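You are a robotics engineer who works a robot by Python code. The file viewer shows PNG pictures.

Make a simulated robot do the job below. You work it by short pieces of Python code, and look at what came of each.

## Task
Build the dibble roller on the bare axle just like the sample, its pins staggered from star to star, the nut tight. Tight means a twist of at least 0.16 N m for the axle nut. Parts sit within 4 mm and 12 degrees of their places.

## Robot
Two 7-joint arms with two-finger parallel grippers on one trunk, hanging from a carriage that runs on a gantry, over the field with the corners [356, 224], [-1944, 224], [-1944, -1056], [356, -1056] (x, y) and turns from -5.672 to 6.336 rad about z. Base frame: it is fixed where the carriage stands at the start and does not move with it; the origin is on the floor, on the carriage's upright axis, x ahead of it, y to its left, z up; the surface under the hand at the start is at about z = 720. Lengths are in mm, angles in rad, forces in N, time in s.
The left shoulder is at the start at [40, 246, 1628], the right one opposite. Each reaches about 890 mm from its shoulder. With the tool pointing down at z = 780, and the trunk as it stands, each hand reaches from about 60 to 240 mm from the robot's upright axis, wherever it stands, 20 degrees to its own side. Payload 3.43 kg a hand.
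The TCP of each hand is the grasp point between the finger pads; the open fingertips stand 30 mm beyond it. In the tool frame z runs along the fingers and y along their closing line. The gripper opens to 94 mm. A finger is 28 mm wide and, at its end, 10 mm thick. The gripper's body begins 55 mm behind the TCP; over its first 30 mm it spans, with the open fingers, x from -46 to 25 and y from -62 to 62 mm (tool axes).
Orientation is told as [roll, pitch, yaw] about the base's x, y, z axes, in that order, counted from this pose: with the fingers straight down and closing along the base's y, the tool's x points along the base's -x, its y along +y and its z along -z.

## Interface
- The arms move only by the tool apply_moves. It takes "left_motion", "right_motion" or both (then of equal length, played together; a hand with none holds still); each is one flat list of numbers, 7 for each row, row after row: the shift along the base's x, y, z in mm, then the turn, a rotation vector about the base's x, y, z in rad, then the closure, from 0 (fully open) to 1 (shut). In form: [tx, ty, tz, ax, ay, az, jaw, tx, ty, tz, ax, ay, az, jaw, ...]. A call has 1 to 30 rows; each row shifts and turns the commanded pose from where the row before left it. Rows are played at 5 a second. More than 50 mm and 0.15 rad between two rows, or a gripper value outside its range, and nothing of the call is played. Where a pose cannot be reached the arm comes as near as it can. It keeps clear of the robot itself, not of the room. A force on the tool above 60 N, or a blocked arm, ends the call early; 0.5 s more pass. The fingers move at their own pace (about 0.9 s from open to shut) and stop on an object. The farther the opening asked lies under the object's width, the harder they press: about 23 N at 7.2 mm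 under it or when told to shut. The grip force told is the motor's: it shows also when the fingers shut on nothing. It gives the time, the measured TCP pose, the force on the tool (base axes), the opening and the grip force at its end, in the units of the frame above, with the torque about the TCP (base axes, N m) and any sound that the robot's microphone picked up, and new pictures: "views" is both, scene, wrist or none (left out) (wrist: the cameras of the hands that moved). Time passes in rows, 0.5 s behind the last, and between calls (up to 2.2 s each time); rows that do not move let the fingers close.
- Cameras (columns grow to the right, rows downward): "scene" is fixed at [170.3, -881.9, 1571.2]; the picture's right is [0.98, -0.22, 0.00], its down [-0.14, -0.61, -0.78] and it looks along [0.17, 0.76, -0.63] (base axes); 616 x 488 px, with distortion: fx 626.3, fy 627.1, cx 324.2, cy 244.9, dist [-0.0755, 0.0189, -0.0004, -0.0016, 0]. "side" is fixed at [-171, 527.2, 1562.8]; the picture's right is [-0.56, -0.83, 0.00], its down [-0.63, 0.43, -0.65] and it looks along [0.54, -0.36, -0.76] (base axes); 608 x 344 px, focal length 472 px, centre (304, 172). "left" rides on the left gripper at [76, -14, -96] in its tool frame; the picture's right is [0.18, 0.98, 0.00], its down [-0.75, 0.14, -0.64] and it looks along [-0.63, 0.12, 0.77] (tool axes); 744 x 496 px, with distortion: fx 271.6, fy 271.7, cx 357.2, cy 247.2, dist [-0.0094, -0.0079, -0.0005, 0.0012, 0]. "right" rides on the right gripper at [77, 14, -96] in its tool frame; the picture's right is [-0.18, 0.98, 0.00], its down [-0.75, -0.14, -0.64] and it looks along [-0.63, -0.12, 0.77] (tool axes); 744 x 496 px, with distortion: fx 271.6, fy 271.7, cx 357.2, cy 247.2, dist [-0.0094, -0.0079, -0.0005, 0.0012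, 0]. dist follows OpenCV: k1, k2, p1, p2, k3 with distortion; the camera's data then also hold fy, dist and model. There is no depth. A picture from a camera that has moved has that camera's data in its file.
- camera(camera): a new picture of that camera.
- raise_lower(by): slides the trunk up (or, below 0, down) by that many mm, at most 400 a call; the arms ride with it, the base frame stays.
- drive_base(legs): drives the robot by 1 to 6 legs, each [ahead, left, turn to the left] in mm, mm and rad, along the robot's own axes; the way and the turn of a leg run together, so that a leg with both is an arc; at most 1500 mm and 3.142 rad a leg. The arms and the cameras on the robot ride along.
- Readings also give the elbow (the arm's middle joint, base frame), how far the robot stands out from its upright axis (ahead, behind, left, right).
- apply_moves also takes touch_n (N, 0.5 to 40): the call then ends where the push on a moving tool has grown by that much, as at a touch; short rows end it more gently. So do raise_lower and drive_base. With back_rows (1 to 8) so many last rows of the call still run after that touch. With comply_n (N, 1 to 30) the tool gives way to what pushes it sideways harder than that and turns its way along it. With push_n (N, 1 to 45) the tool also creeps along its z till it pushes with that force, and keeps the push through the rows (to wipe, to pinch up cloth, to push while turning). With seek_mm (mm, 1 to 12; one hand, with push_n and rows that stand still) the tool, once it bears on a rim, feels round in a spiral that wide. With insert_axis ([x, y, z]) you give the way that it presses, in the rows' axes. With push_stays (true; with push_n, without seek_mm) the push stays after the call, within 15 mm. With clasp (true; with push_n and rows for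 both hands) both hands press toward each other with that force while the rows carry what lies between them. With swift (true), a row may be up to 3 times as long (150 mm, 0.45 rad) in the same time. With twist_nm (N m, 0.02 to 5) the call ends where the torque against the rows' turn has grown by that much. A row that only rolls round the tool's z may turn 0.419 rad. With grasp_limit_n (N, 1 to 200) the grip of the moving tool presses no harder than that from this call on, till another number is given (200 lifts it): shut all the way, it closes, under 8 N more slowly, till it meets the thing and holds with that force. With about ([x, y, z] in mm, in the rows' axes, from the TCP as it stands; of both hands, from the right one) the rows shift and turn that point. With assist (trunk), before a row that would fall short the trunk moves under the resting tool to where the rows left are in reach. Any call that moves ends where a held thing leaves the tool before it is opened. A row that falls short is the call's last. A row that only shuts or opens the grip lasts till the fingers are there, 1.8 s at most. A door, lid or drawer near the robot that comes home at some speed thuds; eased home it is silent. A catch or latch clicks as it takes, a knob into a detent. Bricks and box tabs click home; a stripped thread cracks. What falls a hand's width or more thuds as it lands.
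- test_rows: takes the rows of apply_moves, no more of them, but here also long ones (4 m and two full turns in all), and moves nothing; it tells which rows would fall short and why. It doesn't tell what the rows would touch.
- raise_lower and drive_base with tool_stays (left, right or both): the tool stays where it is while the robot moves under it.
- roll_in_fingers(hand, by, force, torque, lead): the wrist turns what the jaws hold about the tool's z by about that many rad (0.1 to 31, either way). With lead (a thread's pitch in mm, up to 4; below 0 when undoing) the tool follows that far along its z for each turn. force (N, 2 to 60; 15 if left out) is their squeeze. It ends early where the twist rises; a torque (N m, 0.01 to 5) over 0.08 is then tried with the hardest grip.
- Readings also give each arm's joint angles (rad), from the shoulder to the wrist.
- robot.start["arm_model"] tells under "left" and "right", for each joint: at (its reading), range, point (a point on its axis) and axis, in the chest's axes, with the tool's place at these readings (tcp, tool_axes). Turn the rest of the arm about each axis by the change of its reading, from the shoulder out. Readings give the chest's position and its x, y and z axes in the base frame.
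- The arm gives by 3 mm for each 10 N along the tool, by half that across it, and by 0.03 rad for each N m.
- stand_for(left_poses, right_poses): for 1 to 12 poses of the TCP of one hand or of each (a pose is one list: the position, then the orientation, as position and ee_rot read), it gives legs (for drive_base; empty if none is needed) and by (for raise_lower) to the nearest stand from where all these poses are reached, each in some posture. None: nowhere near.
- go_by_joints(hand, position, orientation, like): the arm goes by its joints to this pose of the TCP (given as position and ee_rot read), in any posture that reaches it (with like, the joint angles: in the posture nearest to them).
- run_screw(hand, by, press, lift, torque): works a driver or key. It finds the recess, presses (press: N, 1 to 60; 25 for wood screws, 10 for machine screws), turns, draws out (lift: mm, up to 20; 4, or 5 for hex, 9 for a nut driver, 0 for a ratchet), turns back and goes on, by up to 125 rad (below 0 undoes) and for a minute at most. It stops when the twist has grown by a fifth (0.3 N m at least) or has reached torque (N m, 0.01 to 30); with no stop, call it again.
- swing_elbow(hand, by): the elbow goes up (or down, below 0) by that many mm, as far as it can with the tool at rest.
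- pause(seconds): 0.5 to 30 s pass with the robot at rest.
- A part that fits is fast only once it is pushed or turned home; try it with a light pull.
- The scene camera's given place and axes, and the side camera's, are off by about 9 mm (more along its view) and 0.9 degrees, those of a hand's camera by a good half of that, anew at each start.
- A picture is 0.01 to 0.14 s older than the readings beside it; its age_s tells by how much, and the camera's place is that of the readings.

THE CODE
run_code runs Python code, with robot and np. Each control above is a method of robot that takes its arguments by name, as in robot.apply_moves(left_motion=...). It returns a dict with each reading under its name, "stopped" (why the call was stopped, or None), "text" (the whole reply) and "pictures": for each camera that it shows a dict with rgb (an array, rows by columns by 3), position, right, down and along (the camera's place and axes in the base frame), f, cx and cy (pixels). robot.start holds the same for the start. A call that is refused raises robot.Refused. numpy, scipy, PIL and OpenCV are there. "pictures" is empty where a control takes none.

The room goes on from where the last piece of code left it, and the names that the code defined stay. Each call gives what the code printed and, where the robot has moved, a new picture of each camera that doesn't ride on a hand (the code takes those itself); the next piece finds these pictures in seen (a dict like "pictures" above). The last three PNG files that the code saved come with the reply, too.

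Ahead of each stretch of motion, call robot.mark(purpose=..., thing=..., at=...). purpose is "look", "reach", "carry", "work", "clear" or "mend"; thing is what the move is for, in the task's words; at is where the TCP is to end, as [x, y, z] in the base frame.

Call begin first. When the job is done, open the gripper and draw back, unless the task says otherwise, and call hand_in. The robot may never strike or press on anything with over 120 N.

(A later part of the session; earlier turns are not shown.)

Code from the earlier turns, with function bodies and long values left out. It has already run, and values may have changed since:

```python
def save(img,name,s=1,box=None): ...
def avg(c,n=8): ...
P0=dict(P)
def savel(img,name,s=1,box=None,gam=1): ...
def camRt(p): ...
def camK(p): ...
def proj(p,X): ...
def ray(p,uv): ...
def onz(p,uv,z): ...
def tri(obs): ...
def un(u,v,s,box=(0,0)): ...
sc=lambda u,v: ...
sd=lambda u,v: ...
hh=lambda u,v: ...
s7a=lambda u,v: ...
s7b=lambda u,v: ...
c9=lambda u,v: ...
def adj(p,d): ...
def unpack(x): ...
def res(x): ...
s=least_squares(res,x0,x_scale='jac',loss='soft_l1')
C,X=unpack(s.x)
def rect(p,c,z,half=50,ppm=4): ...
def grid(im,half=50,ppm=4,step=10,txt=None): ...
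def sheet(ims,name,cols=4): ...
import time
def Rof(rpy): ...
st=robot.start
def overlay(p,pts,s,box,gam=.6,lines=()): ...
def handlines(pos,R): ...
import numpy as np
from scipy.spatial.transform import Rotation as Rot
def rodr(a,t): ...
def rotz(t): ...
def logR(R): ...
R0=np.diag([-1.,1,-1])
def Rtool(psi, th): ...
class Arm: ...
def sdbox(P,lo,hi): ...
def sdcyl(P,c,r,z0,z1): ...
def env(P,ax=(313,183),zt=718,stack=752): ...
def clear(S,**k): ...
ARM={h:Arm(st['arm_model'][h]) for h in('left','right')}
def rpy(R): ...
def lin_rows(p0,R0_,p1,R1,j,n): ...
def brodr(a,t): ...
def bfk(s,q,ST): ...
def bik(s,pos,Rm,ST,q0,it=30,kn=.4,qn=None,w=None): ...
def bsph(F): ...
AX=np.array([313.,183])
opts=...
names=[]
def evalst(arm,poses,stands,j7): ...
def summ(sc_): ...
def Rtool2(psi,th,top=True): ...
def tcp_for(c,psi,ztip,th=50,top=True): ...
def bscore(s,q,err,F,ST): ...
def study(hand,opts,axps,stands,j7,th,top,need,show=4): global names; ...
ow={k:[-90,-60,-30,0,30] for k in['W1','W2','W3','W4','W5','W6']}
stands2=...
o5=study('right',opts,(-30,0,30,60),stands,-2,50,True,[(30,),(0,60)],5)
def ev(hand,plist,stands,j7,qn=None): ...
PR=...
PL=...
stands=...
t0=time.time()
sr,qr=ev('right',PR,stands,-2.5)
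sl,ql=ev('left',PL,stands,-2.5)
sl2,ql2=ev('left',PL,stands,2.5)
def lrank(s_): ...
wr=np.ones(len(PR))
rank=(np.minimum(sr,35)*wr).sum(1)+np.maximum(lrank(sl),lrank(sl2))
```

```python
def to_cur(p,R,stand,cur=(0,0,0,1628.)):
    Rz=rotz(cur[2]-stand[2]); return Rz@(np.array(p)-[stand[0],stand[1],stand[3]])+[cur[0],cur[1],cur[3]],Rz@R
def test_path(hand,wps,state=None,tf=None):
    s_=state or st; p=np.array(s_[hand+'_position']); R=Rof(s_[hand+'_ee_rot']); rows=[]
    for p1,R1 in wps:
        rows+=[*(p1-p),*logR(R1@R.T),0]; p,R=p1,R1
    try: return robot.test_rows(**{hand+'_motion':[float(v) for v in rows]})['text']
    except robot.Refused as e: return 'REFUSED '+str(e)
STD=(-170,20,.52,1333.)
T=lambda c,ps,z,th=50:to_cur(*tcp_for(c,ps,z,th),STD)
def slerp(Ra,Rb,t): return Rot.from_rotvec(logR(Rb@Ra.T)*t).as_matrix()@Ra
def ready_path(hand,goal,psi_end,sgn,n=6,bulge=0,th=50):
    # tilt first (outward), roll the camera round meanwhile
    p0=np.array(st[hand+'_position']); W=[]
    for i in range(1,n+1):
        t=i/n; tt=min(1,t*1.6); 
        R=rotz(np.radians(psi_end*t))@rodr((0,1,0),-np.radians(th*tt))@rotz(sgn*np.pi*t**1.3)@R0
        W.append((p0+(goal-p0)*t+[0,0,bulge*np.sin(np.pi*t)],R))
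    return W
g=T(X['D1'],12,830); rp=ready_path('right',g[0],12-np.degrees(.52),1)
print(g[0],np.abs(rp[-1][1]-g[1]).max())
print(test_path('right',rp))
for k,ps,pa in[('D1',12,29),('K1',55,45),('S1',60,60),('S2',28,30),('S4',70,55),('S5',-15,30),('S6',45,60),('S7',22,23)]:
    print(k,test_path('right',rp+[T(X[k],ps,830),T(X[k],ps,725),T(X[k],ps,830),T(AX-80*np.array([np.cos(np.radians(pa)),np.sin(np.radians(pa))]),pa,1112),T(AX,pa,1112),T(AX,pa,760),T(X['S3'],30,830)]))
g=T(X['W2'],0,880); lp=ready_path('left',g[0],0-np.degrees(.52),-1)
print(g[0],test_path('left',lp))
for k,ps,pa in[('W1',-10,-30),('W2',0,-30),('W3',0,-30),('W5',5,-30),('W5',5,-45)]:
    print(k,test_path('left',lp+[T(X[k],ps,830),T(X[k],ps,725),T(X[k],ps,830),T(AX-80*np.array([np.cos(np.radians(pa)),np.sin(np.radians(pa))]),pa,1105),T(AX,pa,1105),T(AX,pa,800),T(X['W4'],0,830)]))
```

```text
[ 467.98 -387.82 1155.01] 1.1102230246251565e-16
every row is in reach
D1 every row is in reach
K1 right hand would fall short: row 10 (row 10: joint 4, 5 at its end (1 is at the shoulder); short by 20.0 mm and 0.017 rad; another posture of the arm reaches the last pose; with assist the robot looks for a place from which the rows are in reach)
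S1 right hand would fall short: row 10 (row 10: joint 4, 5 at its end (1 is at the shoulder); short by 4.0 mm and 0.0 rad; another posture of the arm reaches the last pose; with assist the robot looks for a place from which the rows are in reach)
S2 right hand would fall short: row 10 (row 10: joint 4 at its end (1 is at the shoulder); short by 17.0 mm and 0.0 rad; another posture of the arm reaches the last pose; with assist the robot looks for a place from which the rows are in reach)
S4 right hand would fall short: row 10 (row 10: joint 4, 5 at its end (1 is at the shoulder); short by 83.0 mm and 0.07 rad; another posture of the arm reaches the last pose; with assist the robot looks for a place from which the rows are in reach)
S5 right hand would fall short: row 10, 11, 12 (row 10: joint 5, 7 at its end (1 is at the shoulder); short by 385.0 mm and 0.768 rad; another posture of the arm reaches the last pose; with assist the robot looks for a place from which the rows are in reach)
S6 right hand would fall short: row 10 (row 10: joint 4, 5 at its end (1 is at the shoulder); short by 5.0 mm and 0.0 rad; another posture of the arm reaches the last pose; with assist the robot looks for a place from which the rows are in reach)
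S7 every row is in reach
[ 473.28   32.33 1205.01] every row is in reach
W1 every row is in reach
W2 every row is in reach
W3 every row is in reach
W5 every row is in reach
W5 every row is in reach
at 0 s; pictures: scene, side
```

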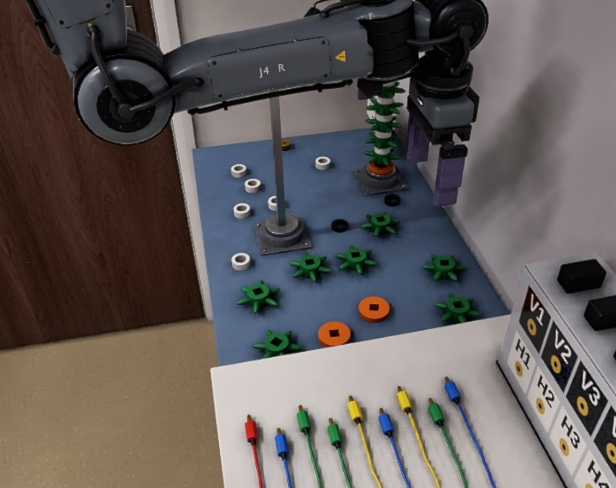

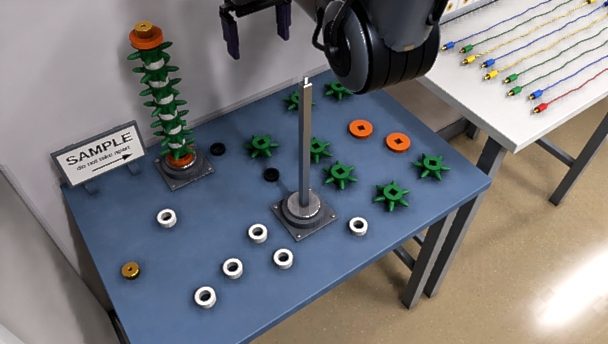

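```python
U=lambda a:np.array([np.cos(np.radians(a)),np.sin(np.radians(a))])
for STD in [(-170,20,.52,1333.),(-185,20,.55,1345.)]:
  print(STD)
  g=T(X['D1'],12,830); rp=ready_path('right',g[0],12-np.degrees(STD[2]),1)
  for k,ps,pa in[('D1',12,29),('K1',55,45),('S1',60,60),('S2',28,30),('S3',30,30),('S4',70,55),('S4',75,60),('S5',-15,30),('S6',45,60),('S7',22,23)]:
    mid=(X[k][:2]+AX+90*U(pa-90))/2
    print(k,test_path('right',rp+[T(X[k],ps,830),T(X[k],ps,725),T(X[k],ps,800),T(mid,pa,900),T(AX+90*U(pa-90),pa,1100),T(AX,pa,1115),T(AX,pa,760),T(X['S3'],30,830)])[:140])
  g=T(X['W2'],0,880); lp=ready_path('left',g[0],0-np.degrees(STD[2]),-1)
  for k,ps,pa in[('W1',-10,-30),('W4',0,-20),('W6',10,-30)]:
    print(k,test_path('left',lp+[T(X[k],ps,830),T(X[k],ps,725),T(X[k],ps,830),T(AX+70*U(pa+120),pa,1105),T(AX,pa,1105),T(AX,pa,800),T(X['W4'],0,830)])[:140])
```

```text
(-170, 20, 0.52, 1333.0)
D1 every row is in reach
K1 every row is in reach
S1 every row is in reach
S2 every row is in reach
S3 every row is in reach
S4 every row is in reach
S4 every row is in reach
S5 every row is in reach
S6 every row is in reach
S7 every row is in reach
W1 every row is in reach
W4 every row is in reach
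W6 left hand would fall short: row 8, 9 (row 8: the arm is stretched; short by 64.0 mm and 0.0 rad; another posture of the arm reaches the last
(-185, 20, 0.55, 1345.0)
D1 every row is in reach
K1 every row is in reach
S1 every row is in reach
S2 every row is in reach
S3 every row is in reach
S4 every row is in reach
S4 every row is in reach
S5 every row is in reach
S6 every row is in reach
S7 every row is in reach
W1 every row is in reach
W4 every row is in reach
W6 left hand would fall short: row 7, 8, 9 (row 7: the arm is stretched; short by 6.0 mm and 0.0 rad; another posture of the arm reaches the la
at 0 s; pictures: scene, side
```

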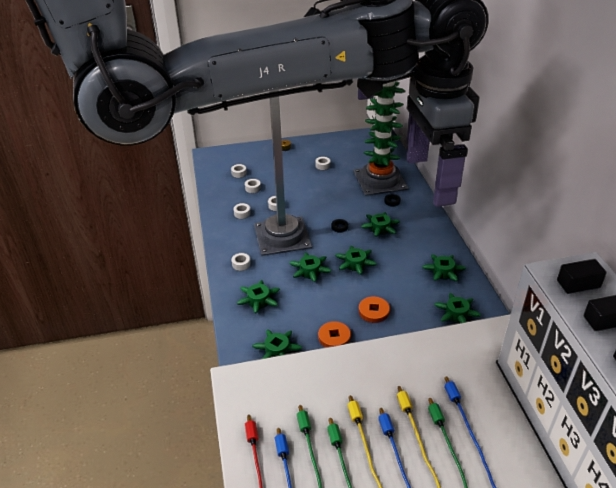

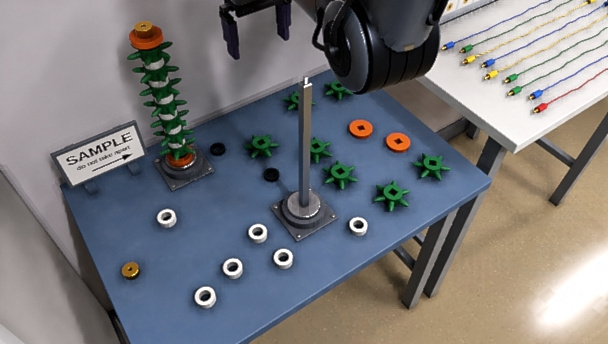

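```python
src3='''
from scipy.ndimage import gaussian_filter1d
TIP=np.array([-14.,0,30])
class G: pass
g_=G(); g_.s=dict(robot.start); g_.jaw={'left':0.,'right':0.}; g_.log=[]; g_.pics=[]; g_.stack=754
def upd(r,quiet=False):
    for k,v in r.items():
        if k not in('pictures',): g_.s[k]=v
    g_.log.append({k:v for k,v in r.items() if k!='pictures'})
    if not quiet:
        ex=[l for l in r['text'].split('\\n') if not any(l.startswith(p) for p in('left_','right_','clock','trunk','robot x','stands','chest'))]
        print('t',r.get('clock'),'stopped:',r['stopped'],ex)
    return r
def stand():
    c=g_.s['chest position']; a=np.array(g_.s['chest axes']); return (c[0],c[1],g_.s['robot x, y, heading'][2],c[2])
def pose(h): return np.array(g_.s[h+'_position'],float),Rof(g_.s[h+'_ee_rot'])
def five(p,R):
    c=p+R@TIP; y=R[:,1]; psi=np.degrees(np.arctan2(y[0],-y[1])); u=np.r_[U(psi),0]
    return np.r_[c,psi,np.degrees(np.arctan2(R[:,2]@u,-R[2,2]))]
def P5(v):
    R=Rtool(v[3],v[4]); return np.array(v[:3],float)-R@TIP,R
def show(h):
    s=g_.s; print(h,'tip',five(*pose(h)).round(1),'F',s[h+'_ft_force'],'T',s[h+'_ft_torque'],'open',s[h+'_opening'],s[h+'_finger_force'],'q',np.round(s[h+'_joint angles'],2),'chest z',s['chest position'][2])
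def jaw_of(mm): return float(np.clip(1-mm/94.,0,1))
def plan(h,wps,v=42,w=.125,sm=.55,n=None,start=None):
    # wps: [x,y,z,psi,th,opening(optional)] ; returns list of (p,R,jaw)
    v0=np.r_[five(*pose(h)),94*(1-g_.jaw[h])] if start is None else np.array(start,float)
    W=[v0]
    for x in wps: W.append(np.r_[x,W[-1][5]] if len(x)==5 else np.array(x,float))
    W=np.array(W); L=[0]
    for a,b in zip(W[:-1],W[1:]):
        (pa,Ra),(pb,Rb)=P5(a),P5(b); L.append(L[-1]+max(np.linalg.norm(pb-pa)/v,np.linalg.norm(logR(Rb@Ra.T))/w,1e-3))
    L=np.array(L); M=400; s=np.linspace(0,L[-1],M); D=np.array([np.interp(s,L,W[:,i]) for i in range(6)]).T
    if len(W)>2 and sm>0:
        E=np.vstack([2*D[0]-D[:0:-1],D,2*D[-1]-D[-2::-1]]); D[:,:5]=gaussian_filter1d(E,sm/L[-1]*M,axis=0,mode='nearest')[M-1:2*M-1,:5]
    N=n or max(1,int(np.ceil(L[-1]+(1.2 if L[-1]>1 else .3))))
    sp=np.ones(N)
    if N>=4: sp[0]=.5; sp[-1]=.3
    elif N>1: sp[-1]=.5
    t=np.cumsum(sp)/sp.sum()*L[-1]
    out=[]
    for ti in t:
        x=np.array([np.interp(ti,s,D[:,i]) for i in range(6)]); out.append((*P5(x),jaw_of(x[5])))
    return out
def hold(pl,n,jaw=None): return [(pl[-1][0],pl[-1][1],pl[-1][2] if jaw is None else jaw)]*n
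def rows_of(h,pl):
    p,R=pose(h); rows=[]
    for p1,R1,j in pl: rows+=[*(p1-p),*logR(R1@R.T),j]; p,R=p1,R1
    return [float(x) for x in rows]
def boxpts(lo,hi,d=8):
    ax=[np.linspace(a,b,max(2,int((b-a)/d)+1)) for a,b in zip(lo,hi)]; Gd=np.stack(np.meshgrid(*ax,indexing='ij'),-1).reshape(-1,3)
    return Gd[((Gd==np.array(lo))|(Gd==np.array(hi))).any(1)]
def handpts(h,op):
    sg=1 if h=='right' else -1; F=[]
    for s in(1,-1):
        a=boxpts((-14,op/2,5),(14,op/2+10,30),5); b=boxpts((-16,op/2,-55),(16,op/2+17,5)); f=np.vstack([a,b]); f[:,1]*=s; F.append(f)
    B=[boxpts((-24,-62,-85),(25,62,-55)),boxpts((-46,-45,-115),(30,45,-58))]
    Rc=np.array([[-.18*sg,.98,0],[-.75,-.14*sg,-.64],[-.63,-.12*sg,.77]])
    B.append(boxpts((-23,-23,-26),(23,23,2))@Rc+[77,14*sg,-96])
    return np.vstack(F),np.vstack(B)
def partsd(P,skip=()):
    d=np.full(len(P),1e3)
    for k in g_.loose:
        if k in skip: continue
        r={'S':44,'D':29,'K':18,'W':19,'N':16}[k[0]]; c=X[k]
        d=np.minimum(d,sdcyl(P,c,r,700,c[2]+(-6 if k[0]=='S' else 1)))
        if k[0]=='S': d=np.minimum(d,sdcyl(P,c,21,700,c[2]+1))
    return d
def simulate(h,pl,ST=None,q=None):
    ST=ST or stand(); q=np.array(g_.s[h+'_joint angles']) if q is None else q; Q=[]
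    for p,R,j in pl:
        q,e=ARM[h].ik(p,R,ST,q,it=9,kn=g_.kn); Q.append((q,e))
    return Q
def dense(h,pl,k=3):
    p,R=pose(h); j=g_.jaw[h]; out=[]
    for p1,R1,j1 in pl:
        for t in np.arange(1,k+1)/k: out.append((p+(p1-p)*t,slerp(R,R1,t),j+(j1-j)*t))
        p,R,j=p1,R1,j1
    return out
def check(plans,skip=(),held={},verbose=True):
    ST=stand(); N=max(len(p) for p in plans.values()); S={}; res={}
    for h in('left','right'):
        if h not in plans:
            p,R=pose(h); F,B=handpts(h,g_.s[h+'_opening']); H=np.vstack([F,B])[::5]@R.T+p
            S[h]=[np.vstack([ARM[h].spheres(np.array(g_.s[h+'_joint angles']),ST),np.c_[H,np.full(len(H),4)]])]*(3*N); continue
        dp=dense(h,plans[h]); Q=simulate(h,dp); S[h]=[]; m={}
        def note(nm,val,i):
            if nm not in m or val<m[nm][0]: m[nm]=(round(float(val)),i//3)
        for i,((p,R,j),(q,e)) in enumerate(zip(dp,Q)):
            sp=ARM[h].spheres(q,ST); F,B=handpts(h,max(94*(1-j),held.get(h,(0,0))[0])); F=F@R.T+p; B=B@R.T+p
            kw=dict(ax=AX,zt=g_.zt,stack=g_.stack)
            for nm,d in env(sp[:,:3],**kw).items(): note('arm-'+nm,(d-sp[:,3]).min(),i)
            for nm,d in env(B,**kw).items(): note('body-'+nm,d.min(),i)
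            for nm,d in env(F,**kw).items(): note('fing-'+nm,d.min(),i)
            note('body-parts',partsd(B).min(),i); note('fing-parts',partsd(F,skip).min(),i); note('ik',100-e,i)
            if h in held:
                c=p+R@TIP; r=held[h][1]; a=np.linspace(0,6.28,16); Hh=np.c_[c[0]+r*np.cos(a),c[1]+r*np.sin(a),np.full(16,c[2]-held[h][2])]
                note('held-parts',partsd(Hh,skip).min(),i); note('held-sample',env(Hh)['sample'].min(),i)
                if np.hypot(*(c[:2]-AX))>5: note('held-axle',max(np.hypot(*(c[:2]-AX))-r-11,c[2]-held[h][2]-g_.top),i)
            H=np.vstack([F,B])[::5]; S[h].append(np.vstack([sp,np.c_[H,np.full(len(H),4)]]))
        res[h]=m; g_.qpred=Q[-1][0]
        if verbose: print(h,len(plans[h]),'rows; near:',{k:v for k,v in m.items() if v[0]<(35 if k!='ik' else 98)},'q_end',Q[-1][0].round(2))
    aa=min((np.linalg.norm(a[:,None,:3]-b[None,:,:3],axis=2)-a[:,None,3]-b[None,:,3]).min() for a,b in zip(S['left'],S['right']))
    t=robot.test_rows(**{h+'_motion':rows_of(h,p) for h,p in plans.items()})['text']
    if verbose: print('arm-arm',round(aa),'|',t[:260])
    return t.startswith('every'),res,aa
def same(plans):
    N=max(len(p) for p in plans.values()); return {h:p+hold(p,N-len(p)) for h,p in plans.items()}
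def go(plans,**kw):
    plans=same(plans); r=robot.apply_moves(**{h+'_motion':rows_of(h,p) for h,p in plans.items()},**kw); upd(r)
    for h,p in plans.items():
        g_.jaw[h]=p[-1][2]; show(h); print('   off target',(pose(h)[0]-p[-1][0]).round(1),np.degrees(logR(pose(h)[1]@p[-1][1].T)).round(2))
    return r
def mark(purpose,thing,pl): robot.mark(purpose=purpose,thing=thing,at=[float(x) for x in (pl[-1][0] if isinstance(pl[0],tuple) else pl)])
def snap(c,n=3):
    p=avg(c,n); p['state']=dict(g_.s); p['cam']=c; g_.pics.append(p); return p
'''
open('mot.py','w').write(src3); exec(src3)
g_.loose=[k for k in X if k[0] in 'SDKWN']; g_.zt=718; g_.top=1096; g_.kn=.05
STD=(-170,20,.52,1333.)
def ready_plan(hand,goal,psi_end,sgn,n=27):
    p0=np.array(st[hand+'_position']); W=[]
    sp=np.ones(n); sp[0]=sp[-1]=.5
    for t in np.cumsum(sp)/sp.sum():
        tt=np.sin(min(1,t*1.3)*np.pi/2); tp=np.sin(t*np.pi/2)
        R=rotz(np.radians(psi_end*t))@rodr((0,1,0),-np.radians(50*tt))@rotz(sgn*np.pi*t**1.1)@R0
        W.append((p0+(goal-p0)*tp,R,jaw_of(94-(94-goal_open[hand])*t)))
    return W
goal_open={'left':62,'right':84}
pl={'right':ready_plan('right',T(X['D1'],12,835)[0],12-np.degrees(.52),1,n=26),'left':ready_plan('left',T(X['W4'],0,860)[0],-np.degrees(.52),-1,n=30)}
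pl=same(pl)
for h in pl: print(np.linalg.norm(np.reshape(rows_of(h,pl[h]),(-1,7))[:,3:6],axis=1).max(),pl[h][-1][0])
check(pl);
```

```text
0.13002920294997183 [ 467.98 -387.82 1160.01]
0.13171353550637224 [ 552.32   95.28 1185.01]
left 30 rows; near: {} q_end [ 0.1   0.25 -0.36  1.69 -0.42 -0.74 -2.75]
right 30 rows; near: {} q_end [-0.32  0.28  0.05  1.89  0.1  -0.76 -2.77]
arm-arm 264 | every row is in reach
at 0 s; pictures: scene, side
```

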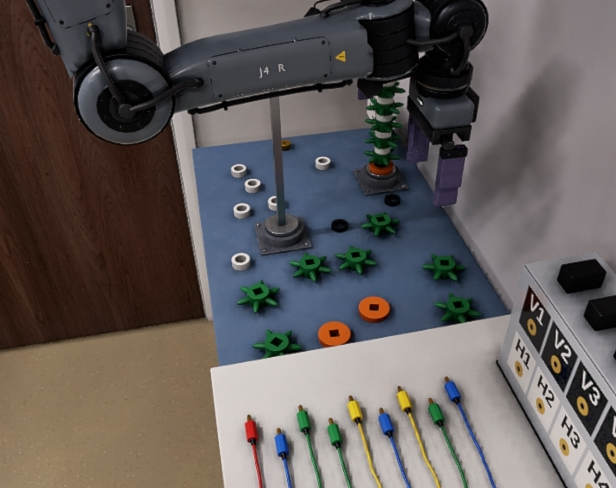

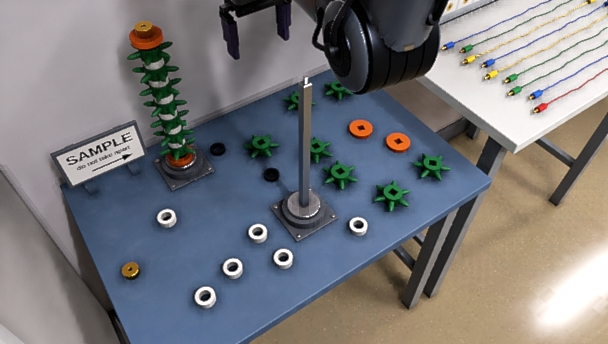

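```python
for c in('left','right'): P0[c]['state']=dict(st); P0[c]['cam']=c; g_.pics.append(P0[c])
mark('reach','first end disc and first spacer',pl['right'])
r=go(pl)
a=snap('left'); b=snap('right')
save(a['rgb'],'a.png',2); save(b['rgb'],'b.png',2)
for p in (a,b):
    R,t=camRt(p); pp,RR=pose(p['cam']); print(RR.T@(t-pp),(R@RR).round(4))
```

```text
t 7.0 stopped: None ["left joints allow a turn about the tool's z of: [1.745, -4.363]", "right joints allow a turn about the tool's z of: [3.491, -1.222]"]
right tip [ 482.3 -393.5 1128.9  -18.    49.8] F [0.8, 0.3, -0.3] T [-0.01, -0.02, 0.01] open 84.4 0.2 q [-0.1   0.97 -0.63  1.88  0.29 -0.84 -2.03] chest z 1627.8
   off target [ 1.1 -1.4 -1.1] [ 0.05  0.15 -0.17]
left tip [ 565.6   87.2 1155.   -29.8   50. ] F [0.5, -0.2, -0.8] T [-0.02, 0.06, -0.02] open 61.7 0.1 q [ 0.74  0.72 -1.36  1.7  -0.15 -0.59 -1.95] chest z 1627.8
   off target [ 1.2 -1.2 -0. ] [-0.01 -0.02  0.02]
[ 75.7  -15.02 -96.49] [[ 0.19  0.98  0.  ]
 [-0.75  0.14 -0.64]
 [-0.63  0.12  0.77]]
[ 75.53  13.59 -95.64] [[-0.18  0.98  0.  ]
 [-0.75 -0.14 -0.64]
 [-0.63 -0.12  0.77]]
at 7 s; pictures: scene, side, a.png, b.png
```

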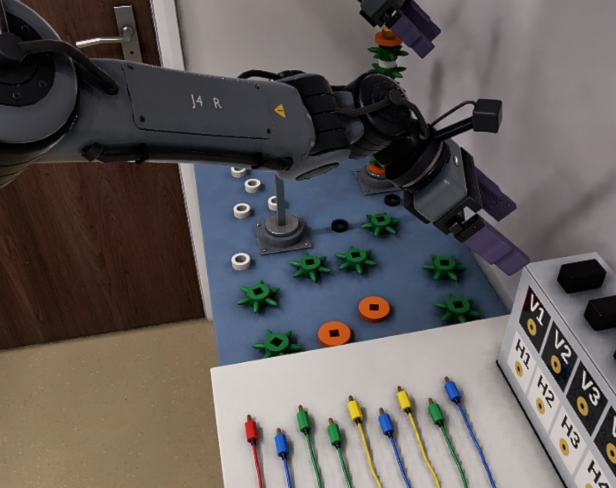

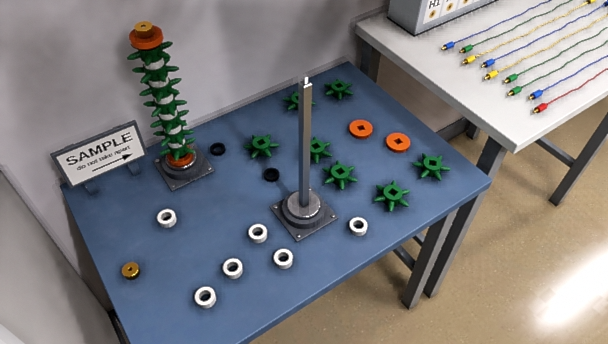

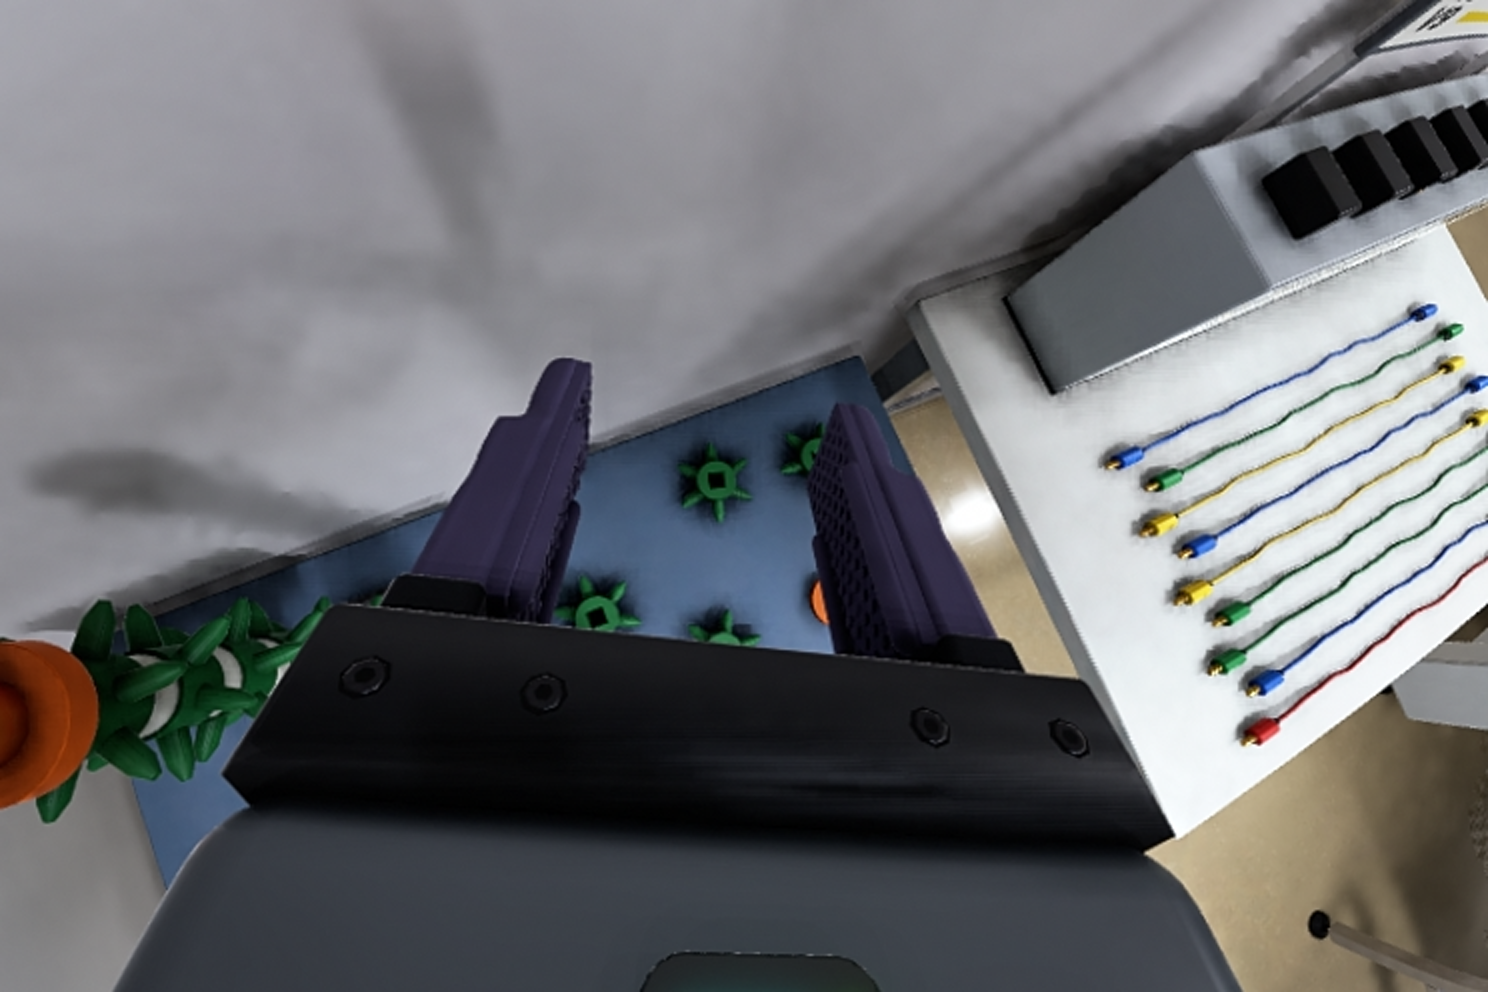

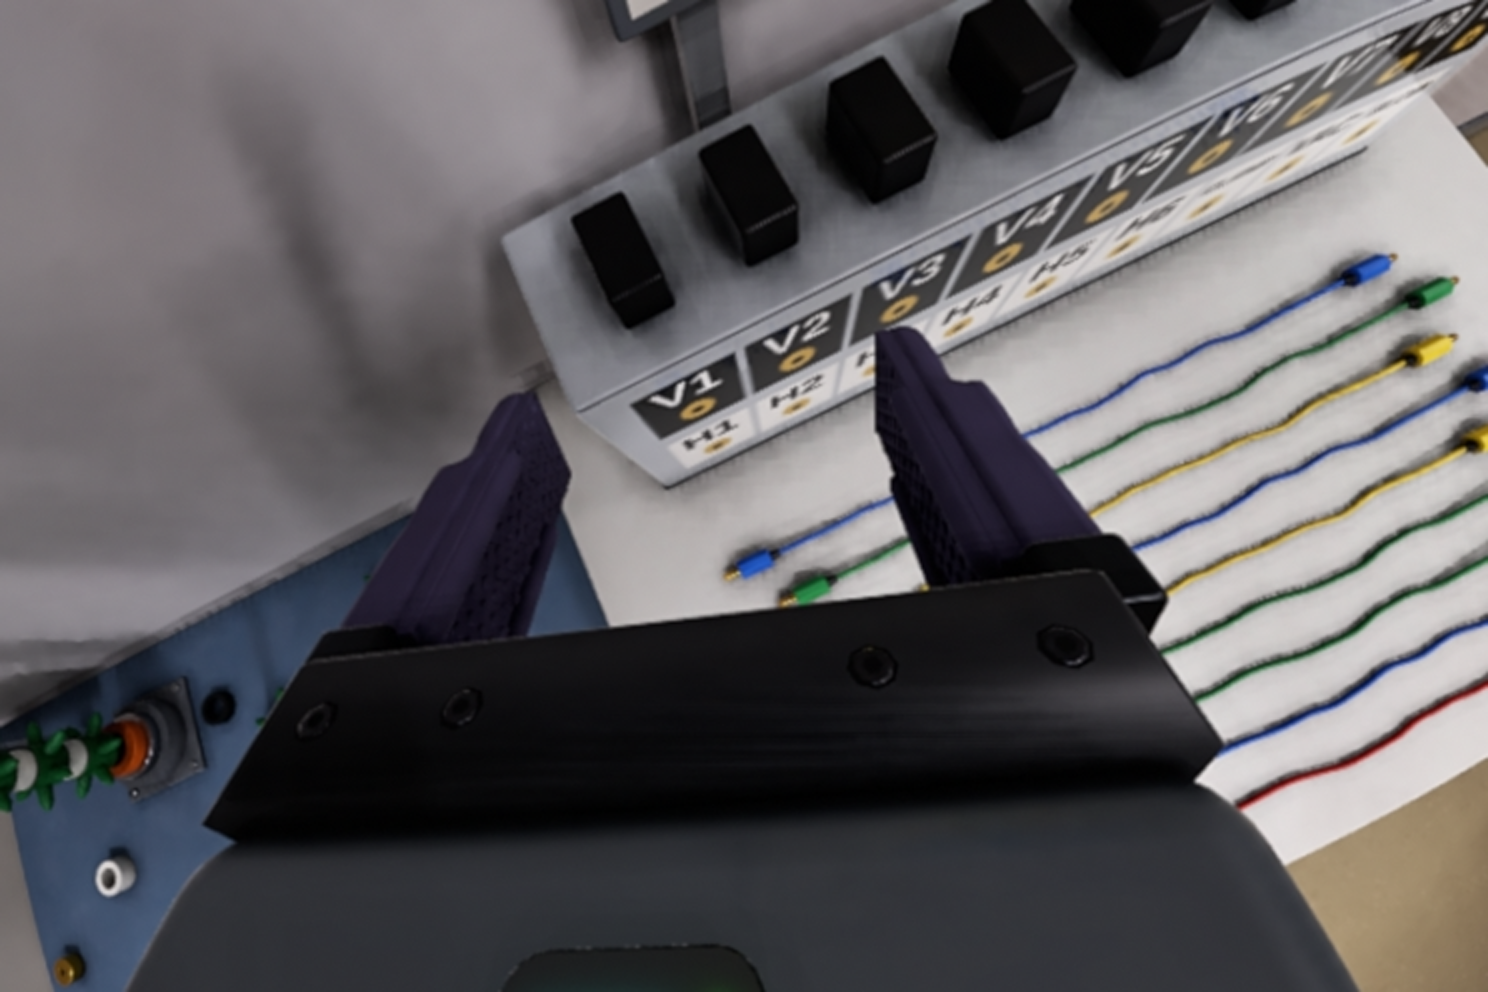

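```python
print(g_.s['left_elbow'],g_.s['right_elbow'])
def ik2(s,pos,Rm,ST,q,mode,it=4):
    q=np.array(q,float); lo,hi=s.rg[:,0]+.03,s.rg[:,1]-.03; mid=s.rg.mean(1); hw=(hi-lo)/2
    for k in range(it):
        p,R,P,A=s.fk(q,ST); e=np.r_[(pos-p)/300,logR(Rm@R.T)]; J=np.vstack([np.cross(A,p-P).T/300,A.T])
        g={'none':0*q,'mid':(mid-q)/hw**2,'home':s.at-q,'mid1':mid-q}[mode[0]]*mode[1]+.5*(np.maximum(lo+.2-q,0)-np.maximum(q-hi+.2,0))
        free=np.ones(7)
        for _ in range(2):
            Jf=J*free; Ji=Jf.T@np.linalg.inv(Jf@Jf.T+1e-4*np.eye(6)); dq=Ji@e+(k<it-2)*(np.eye(7)-Ji@Jf)@(g*free)
            bad=((q<=lo+1e-6)&(dq<0))|((q>=hi-1e-6)&(dq>0))
            if not bad.any(): break
            free=free*~bad
        q=np.clip(q+dq*min(1,.4/(np.abs(dq).max()+1e-9)),lo,hi)
    p,R,P,A=s.fk(q,ST)
    return q,np.linalg.norm(pos-p)+300*np.linalg.norm(logR(Rm@R.T))
for h in pl:
    print(h,np.round(g_.s[h+'_joint angles'],2))
    for mode in[('none',0),('mid',.02),('mid',.1),('mid',.5),('home',.02),('home',.1),('home',.5),('mid1',.1)]:
        q=np.array(st[h+'_joint angles'])
        for p,R,j in pl[h]: q,e=ik2(ARM[h],p,R,(0,0,0,1628),q,mode)
        print('  ',mode,q,round(e,1))
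th=.52; V=np.array([[np.sin(th),-(1-np.cos(th))],[1-np.cos(th),np.sin(th)]])/th; leg=np.linalg.solve(V,[-170,20]); print(leg)
for h in pl:
    q=np.array(g_.s[h+'_joint angles']); out=[]
    for t in np.linspace(.01,2,21):
        a=th*min(t,1); xy=np.array([[np.sin(a),-(1-np.cos(a))],[1-np.cos(a),np.sin(a)]])/th@leg; ST=(*xy,a,1628-295*max(0,t-1))
        p,R,Pj,A=ARM[h].fk(q,ST); H=np.vstack(handpts(h,g_.s[h+'_opening']))@R.T+p
        c=clear(np.vstack([ARM[h].spheres(q,ST),np.c_[H,np.zeros(len(H))]])); out.append('%s%d'%(c[1],c[0]))
    print(h,out,Pj[3])
```

```text
[230.9, 447.6, 1430.6] [48.3, -514.1, 1416.7]
right [-0.1   0.97 -0.63  1.88  0.29 -0.84 -2.03]
   ('none', 0) [-0.1   0.97 -0.62  1.88  0.29 -0.84 -2.04] 0.0
   ('mid', 0.02) [-0.04  1.01 -0.71  1.88  0.3  -0.85 -1.98] 0.0
   ('mid', 0.1) [ 0.13  1.1  -0.95  1.88  0.32 -0.87 -1.84] 0.0
   ('mid', 0.5) [ 0.3   1.15 -1.16  1.88  0.33 -0.89 -1.75] 0.0
   ('home', 0.02) [-0.02  1.03 -0.74  1.88  0.3  -0.85 -1.96] 0.0
   ('home', 0.1) [ 0.04  1.06 -0.83  1.88  0.31 -0.86 -1.9 ] 0.0
   ('home', 0.5) [ 0.05  1.07 -0.84  1.88  0.31 -0.86 -1.9 ] 0.0
   ('mid1', 0.1) [ 0.29  1.15 -1.15  1.88  0.33 -0.89 -1.75] 0.0
left [ 0.74  0.72 -1.36  1.7  -0.15 -0.59 -1.95]
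   ('none', 0) [ 0.74  0.72 -1.37  1.7  -0.15 -0.59 -1.95] 0.0
   ('mid', 0.02) [ 0.77  0.72 -1.41  1.7  -0.14 -0.59 -1.93] 0.0
   ('mid', 0.1) [ 0.83  0.73 -1.49  1.7  -0.12 -0.58 -1.88] 0.0
   ('mid', 0.5) [ 0.78  0.72 -1.42  1.7  -0.14 -0.59 -1.92] 0.0
   ('home', 0.02) [ 0.68  0.71 -1.28  1.7  -0.17 -0.6  -2.  ] 0.0
   ('home', 0.1) [ 0.59  0.69 -1.16  1.7  -0.21 -0.6  -2.08] 0.0
   ('home', 0.5) [ 0.56  0.67 -1.11  1.7  -0.22 -0.61 -2.11] 0.0
   ('mid1', 0.1) [ 0.78  0.72 -1.42  1.7  -0.14 -0.59 -1.92] 0.0
[-160.95   63.75]
right ['box108', 'box108', 'box109', 'box110', 'box110', 'box111', 'box120', 'box136', 'box156', 'box180', 'box204', 'box190', 'box180', 'box172', 'box168', 'box166', 'white161', 'white142', 'white124', 'white110', 'white99'] [ 125.32 -404.48 1124.6 ]
left ['wally76', 'wally58', 'wally42', 'wally29', 'wally17', 'wally8', 'wally1', 'wally-3', 'wally-5', 'wally-6', 'wally-4', 'wally-4', 'wally-4', 'wally-4', 'wally-4', 'wally-4', 'wally-4', 'wally-4', 'wally-4', 'wally-4', 'wally-4'] [-191.76  521.17 1133.51]
at 7 s; pictures: none, as the robot has not moved
```

```python
s1=adj(avg('scene',4),s.x[:6]) if False else None
BA0=np.array([[-1.142,8.004,.592,-.014,.007,-.002],[-5.789,-3.43,4.756,-.004,.01,-.002]])
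def fixed(c,n=4):
    p=avg(c,n); q=dict(C[c]); q['rgb']=p['rgb']; return q
sc1=fixed('scene'); sd1=fixed('side')
print(onz(sc1,[(0,348),(100,334),(205,319),(210,320)],0).round(0))
def ony(p,uv,y):
    t,D=ray(p,uv); return t+D*((y-t[1])/D[:,1])[:,None]
for y in(560,600,640): print(y,ony(sc1,[(75,43),(125,38),(130,10),(135,60)],y).round(0).tolist())
savel(sc1['rgb'],'a.png',5,(0,0,260,200),.7)
savel(sd1['rgb'],'b.png',4,(0,100,260,344),.6)
```

```text
[[-590.  697.    0.]
 [-260.  689.    0.]
 [  95.  680.    0.]
 [ 112.  671.    0.]]
560 [[-75.0, 560.0, 1045.0], [35.0, 560.0, 1045.0], [57.0, 560.0, 1106.0], [47.0, 560.0, 991.0]]
600 [[-82.0, 600.0, 1030.0], [31.0, 600.0, 1030.0], [54.0, 600.0, 1093.0], [44.0, 600.0, 975.0]]
640 [[-88.0, 640.0, 1015.0], [27.0, 640.0, 1015.0], [51.0, 640.0, 1080.0], [40.0, 640.0, 959.0]]
at 7 s; pictures: a.png, b.png
```

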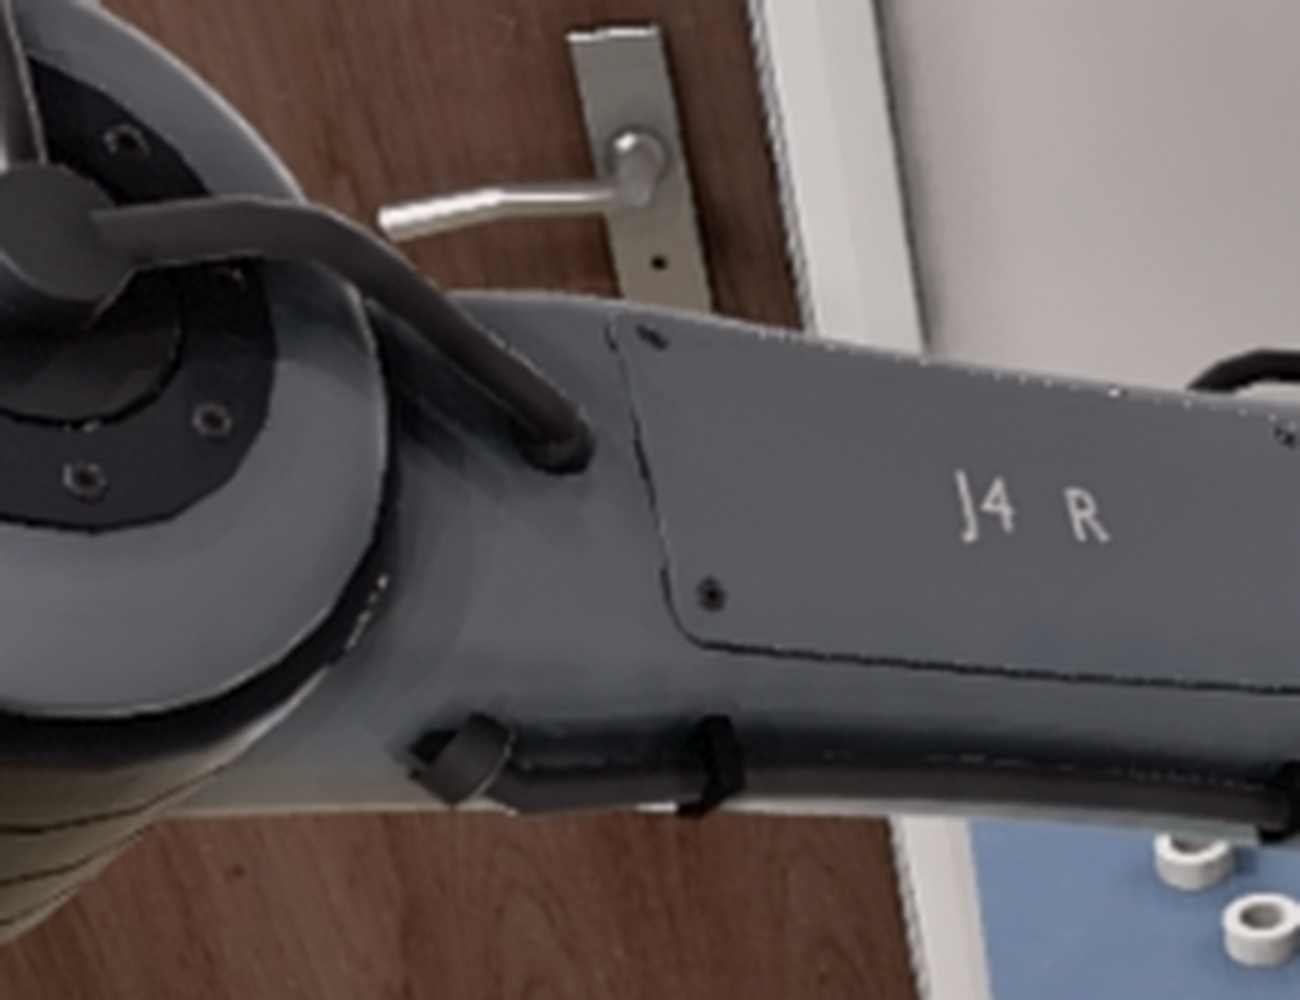

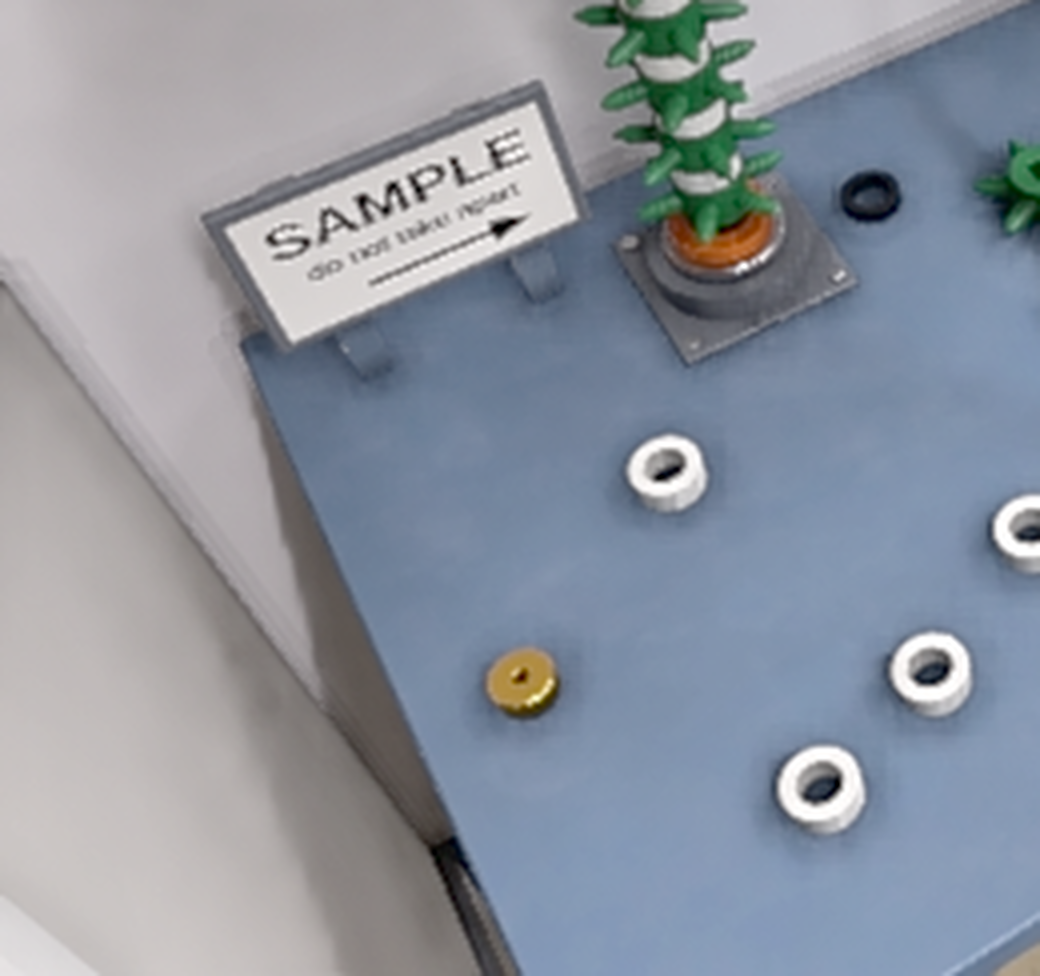

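```python
_env0=env
def env(P,ax=(313,183),zt=718,stack=754):
    E=_env0(P,ax,zt,stack); E['wally']=np.minimum(672-P[:,1],sdbox(P,(-105,610,940),(70,700,1095))); return E
def simulate(h,pl,ST=None,q=None):
    ST=ST or stand(); q=np.array(g_.s[h+'_joint angles']) if q is None else q; Q=[]
    for p,R,j in pl:
        q,e=ik2(ARM[h],p,R,ST,q,('none',0)); Q.append((q,e))
    return Q
robot.mark(purpose='reach',thing='first end disc',at=[430.,-85.,865.])
r=upd(robot.drive_base(legs=[[float(leg[0]),float(leg[1]),0.52]]))
print(g_.s['robot x, y, heading'],g_.s['chest position']); show('left'); show('right')
a=snap('left'); b=snap('right')
save(a['rgb'],'a.png',2); save(b['rgb'],'b.png',2)
```

```text
t 9.0 stopped: None []
[-169.8, 22.0, 0.529] [-171.3, 20.4, 1628.5]
left tip [ 271.9  382.1 1154.6    0.7   49.9] F [-0.3, -0.8, -0.1] T [0.02, 0.01, 0.0] open 61.7 0.2 q [ 0.74  0.72 -1.36  1.7  -0.15 -0.59 -1.95] chest z 1628.5
right tip [ 443.9  -75.6 1128.3   12.5   49.8] F [0.4, -0.3, -0.5] T [0.03, -0.01, 0.0] open 84.4 0.1 q [-0.1   0.97 -0.63  1.88  0.29 -0.84 -2.03] chest z 1628.5
at 9 s; pictures: scene, side, a.png, b.png
```

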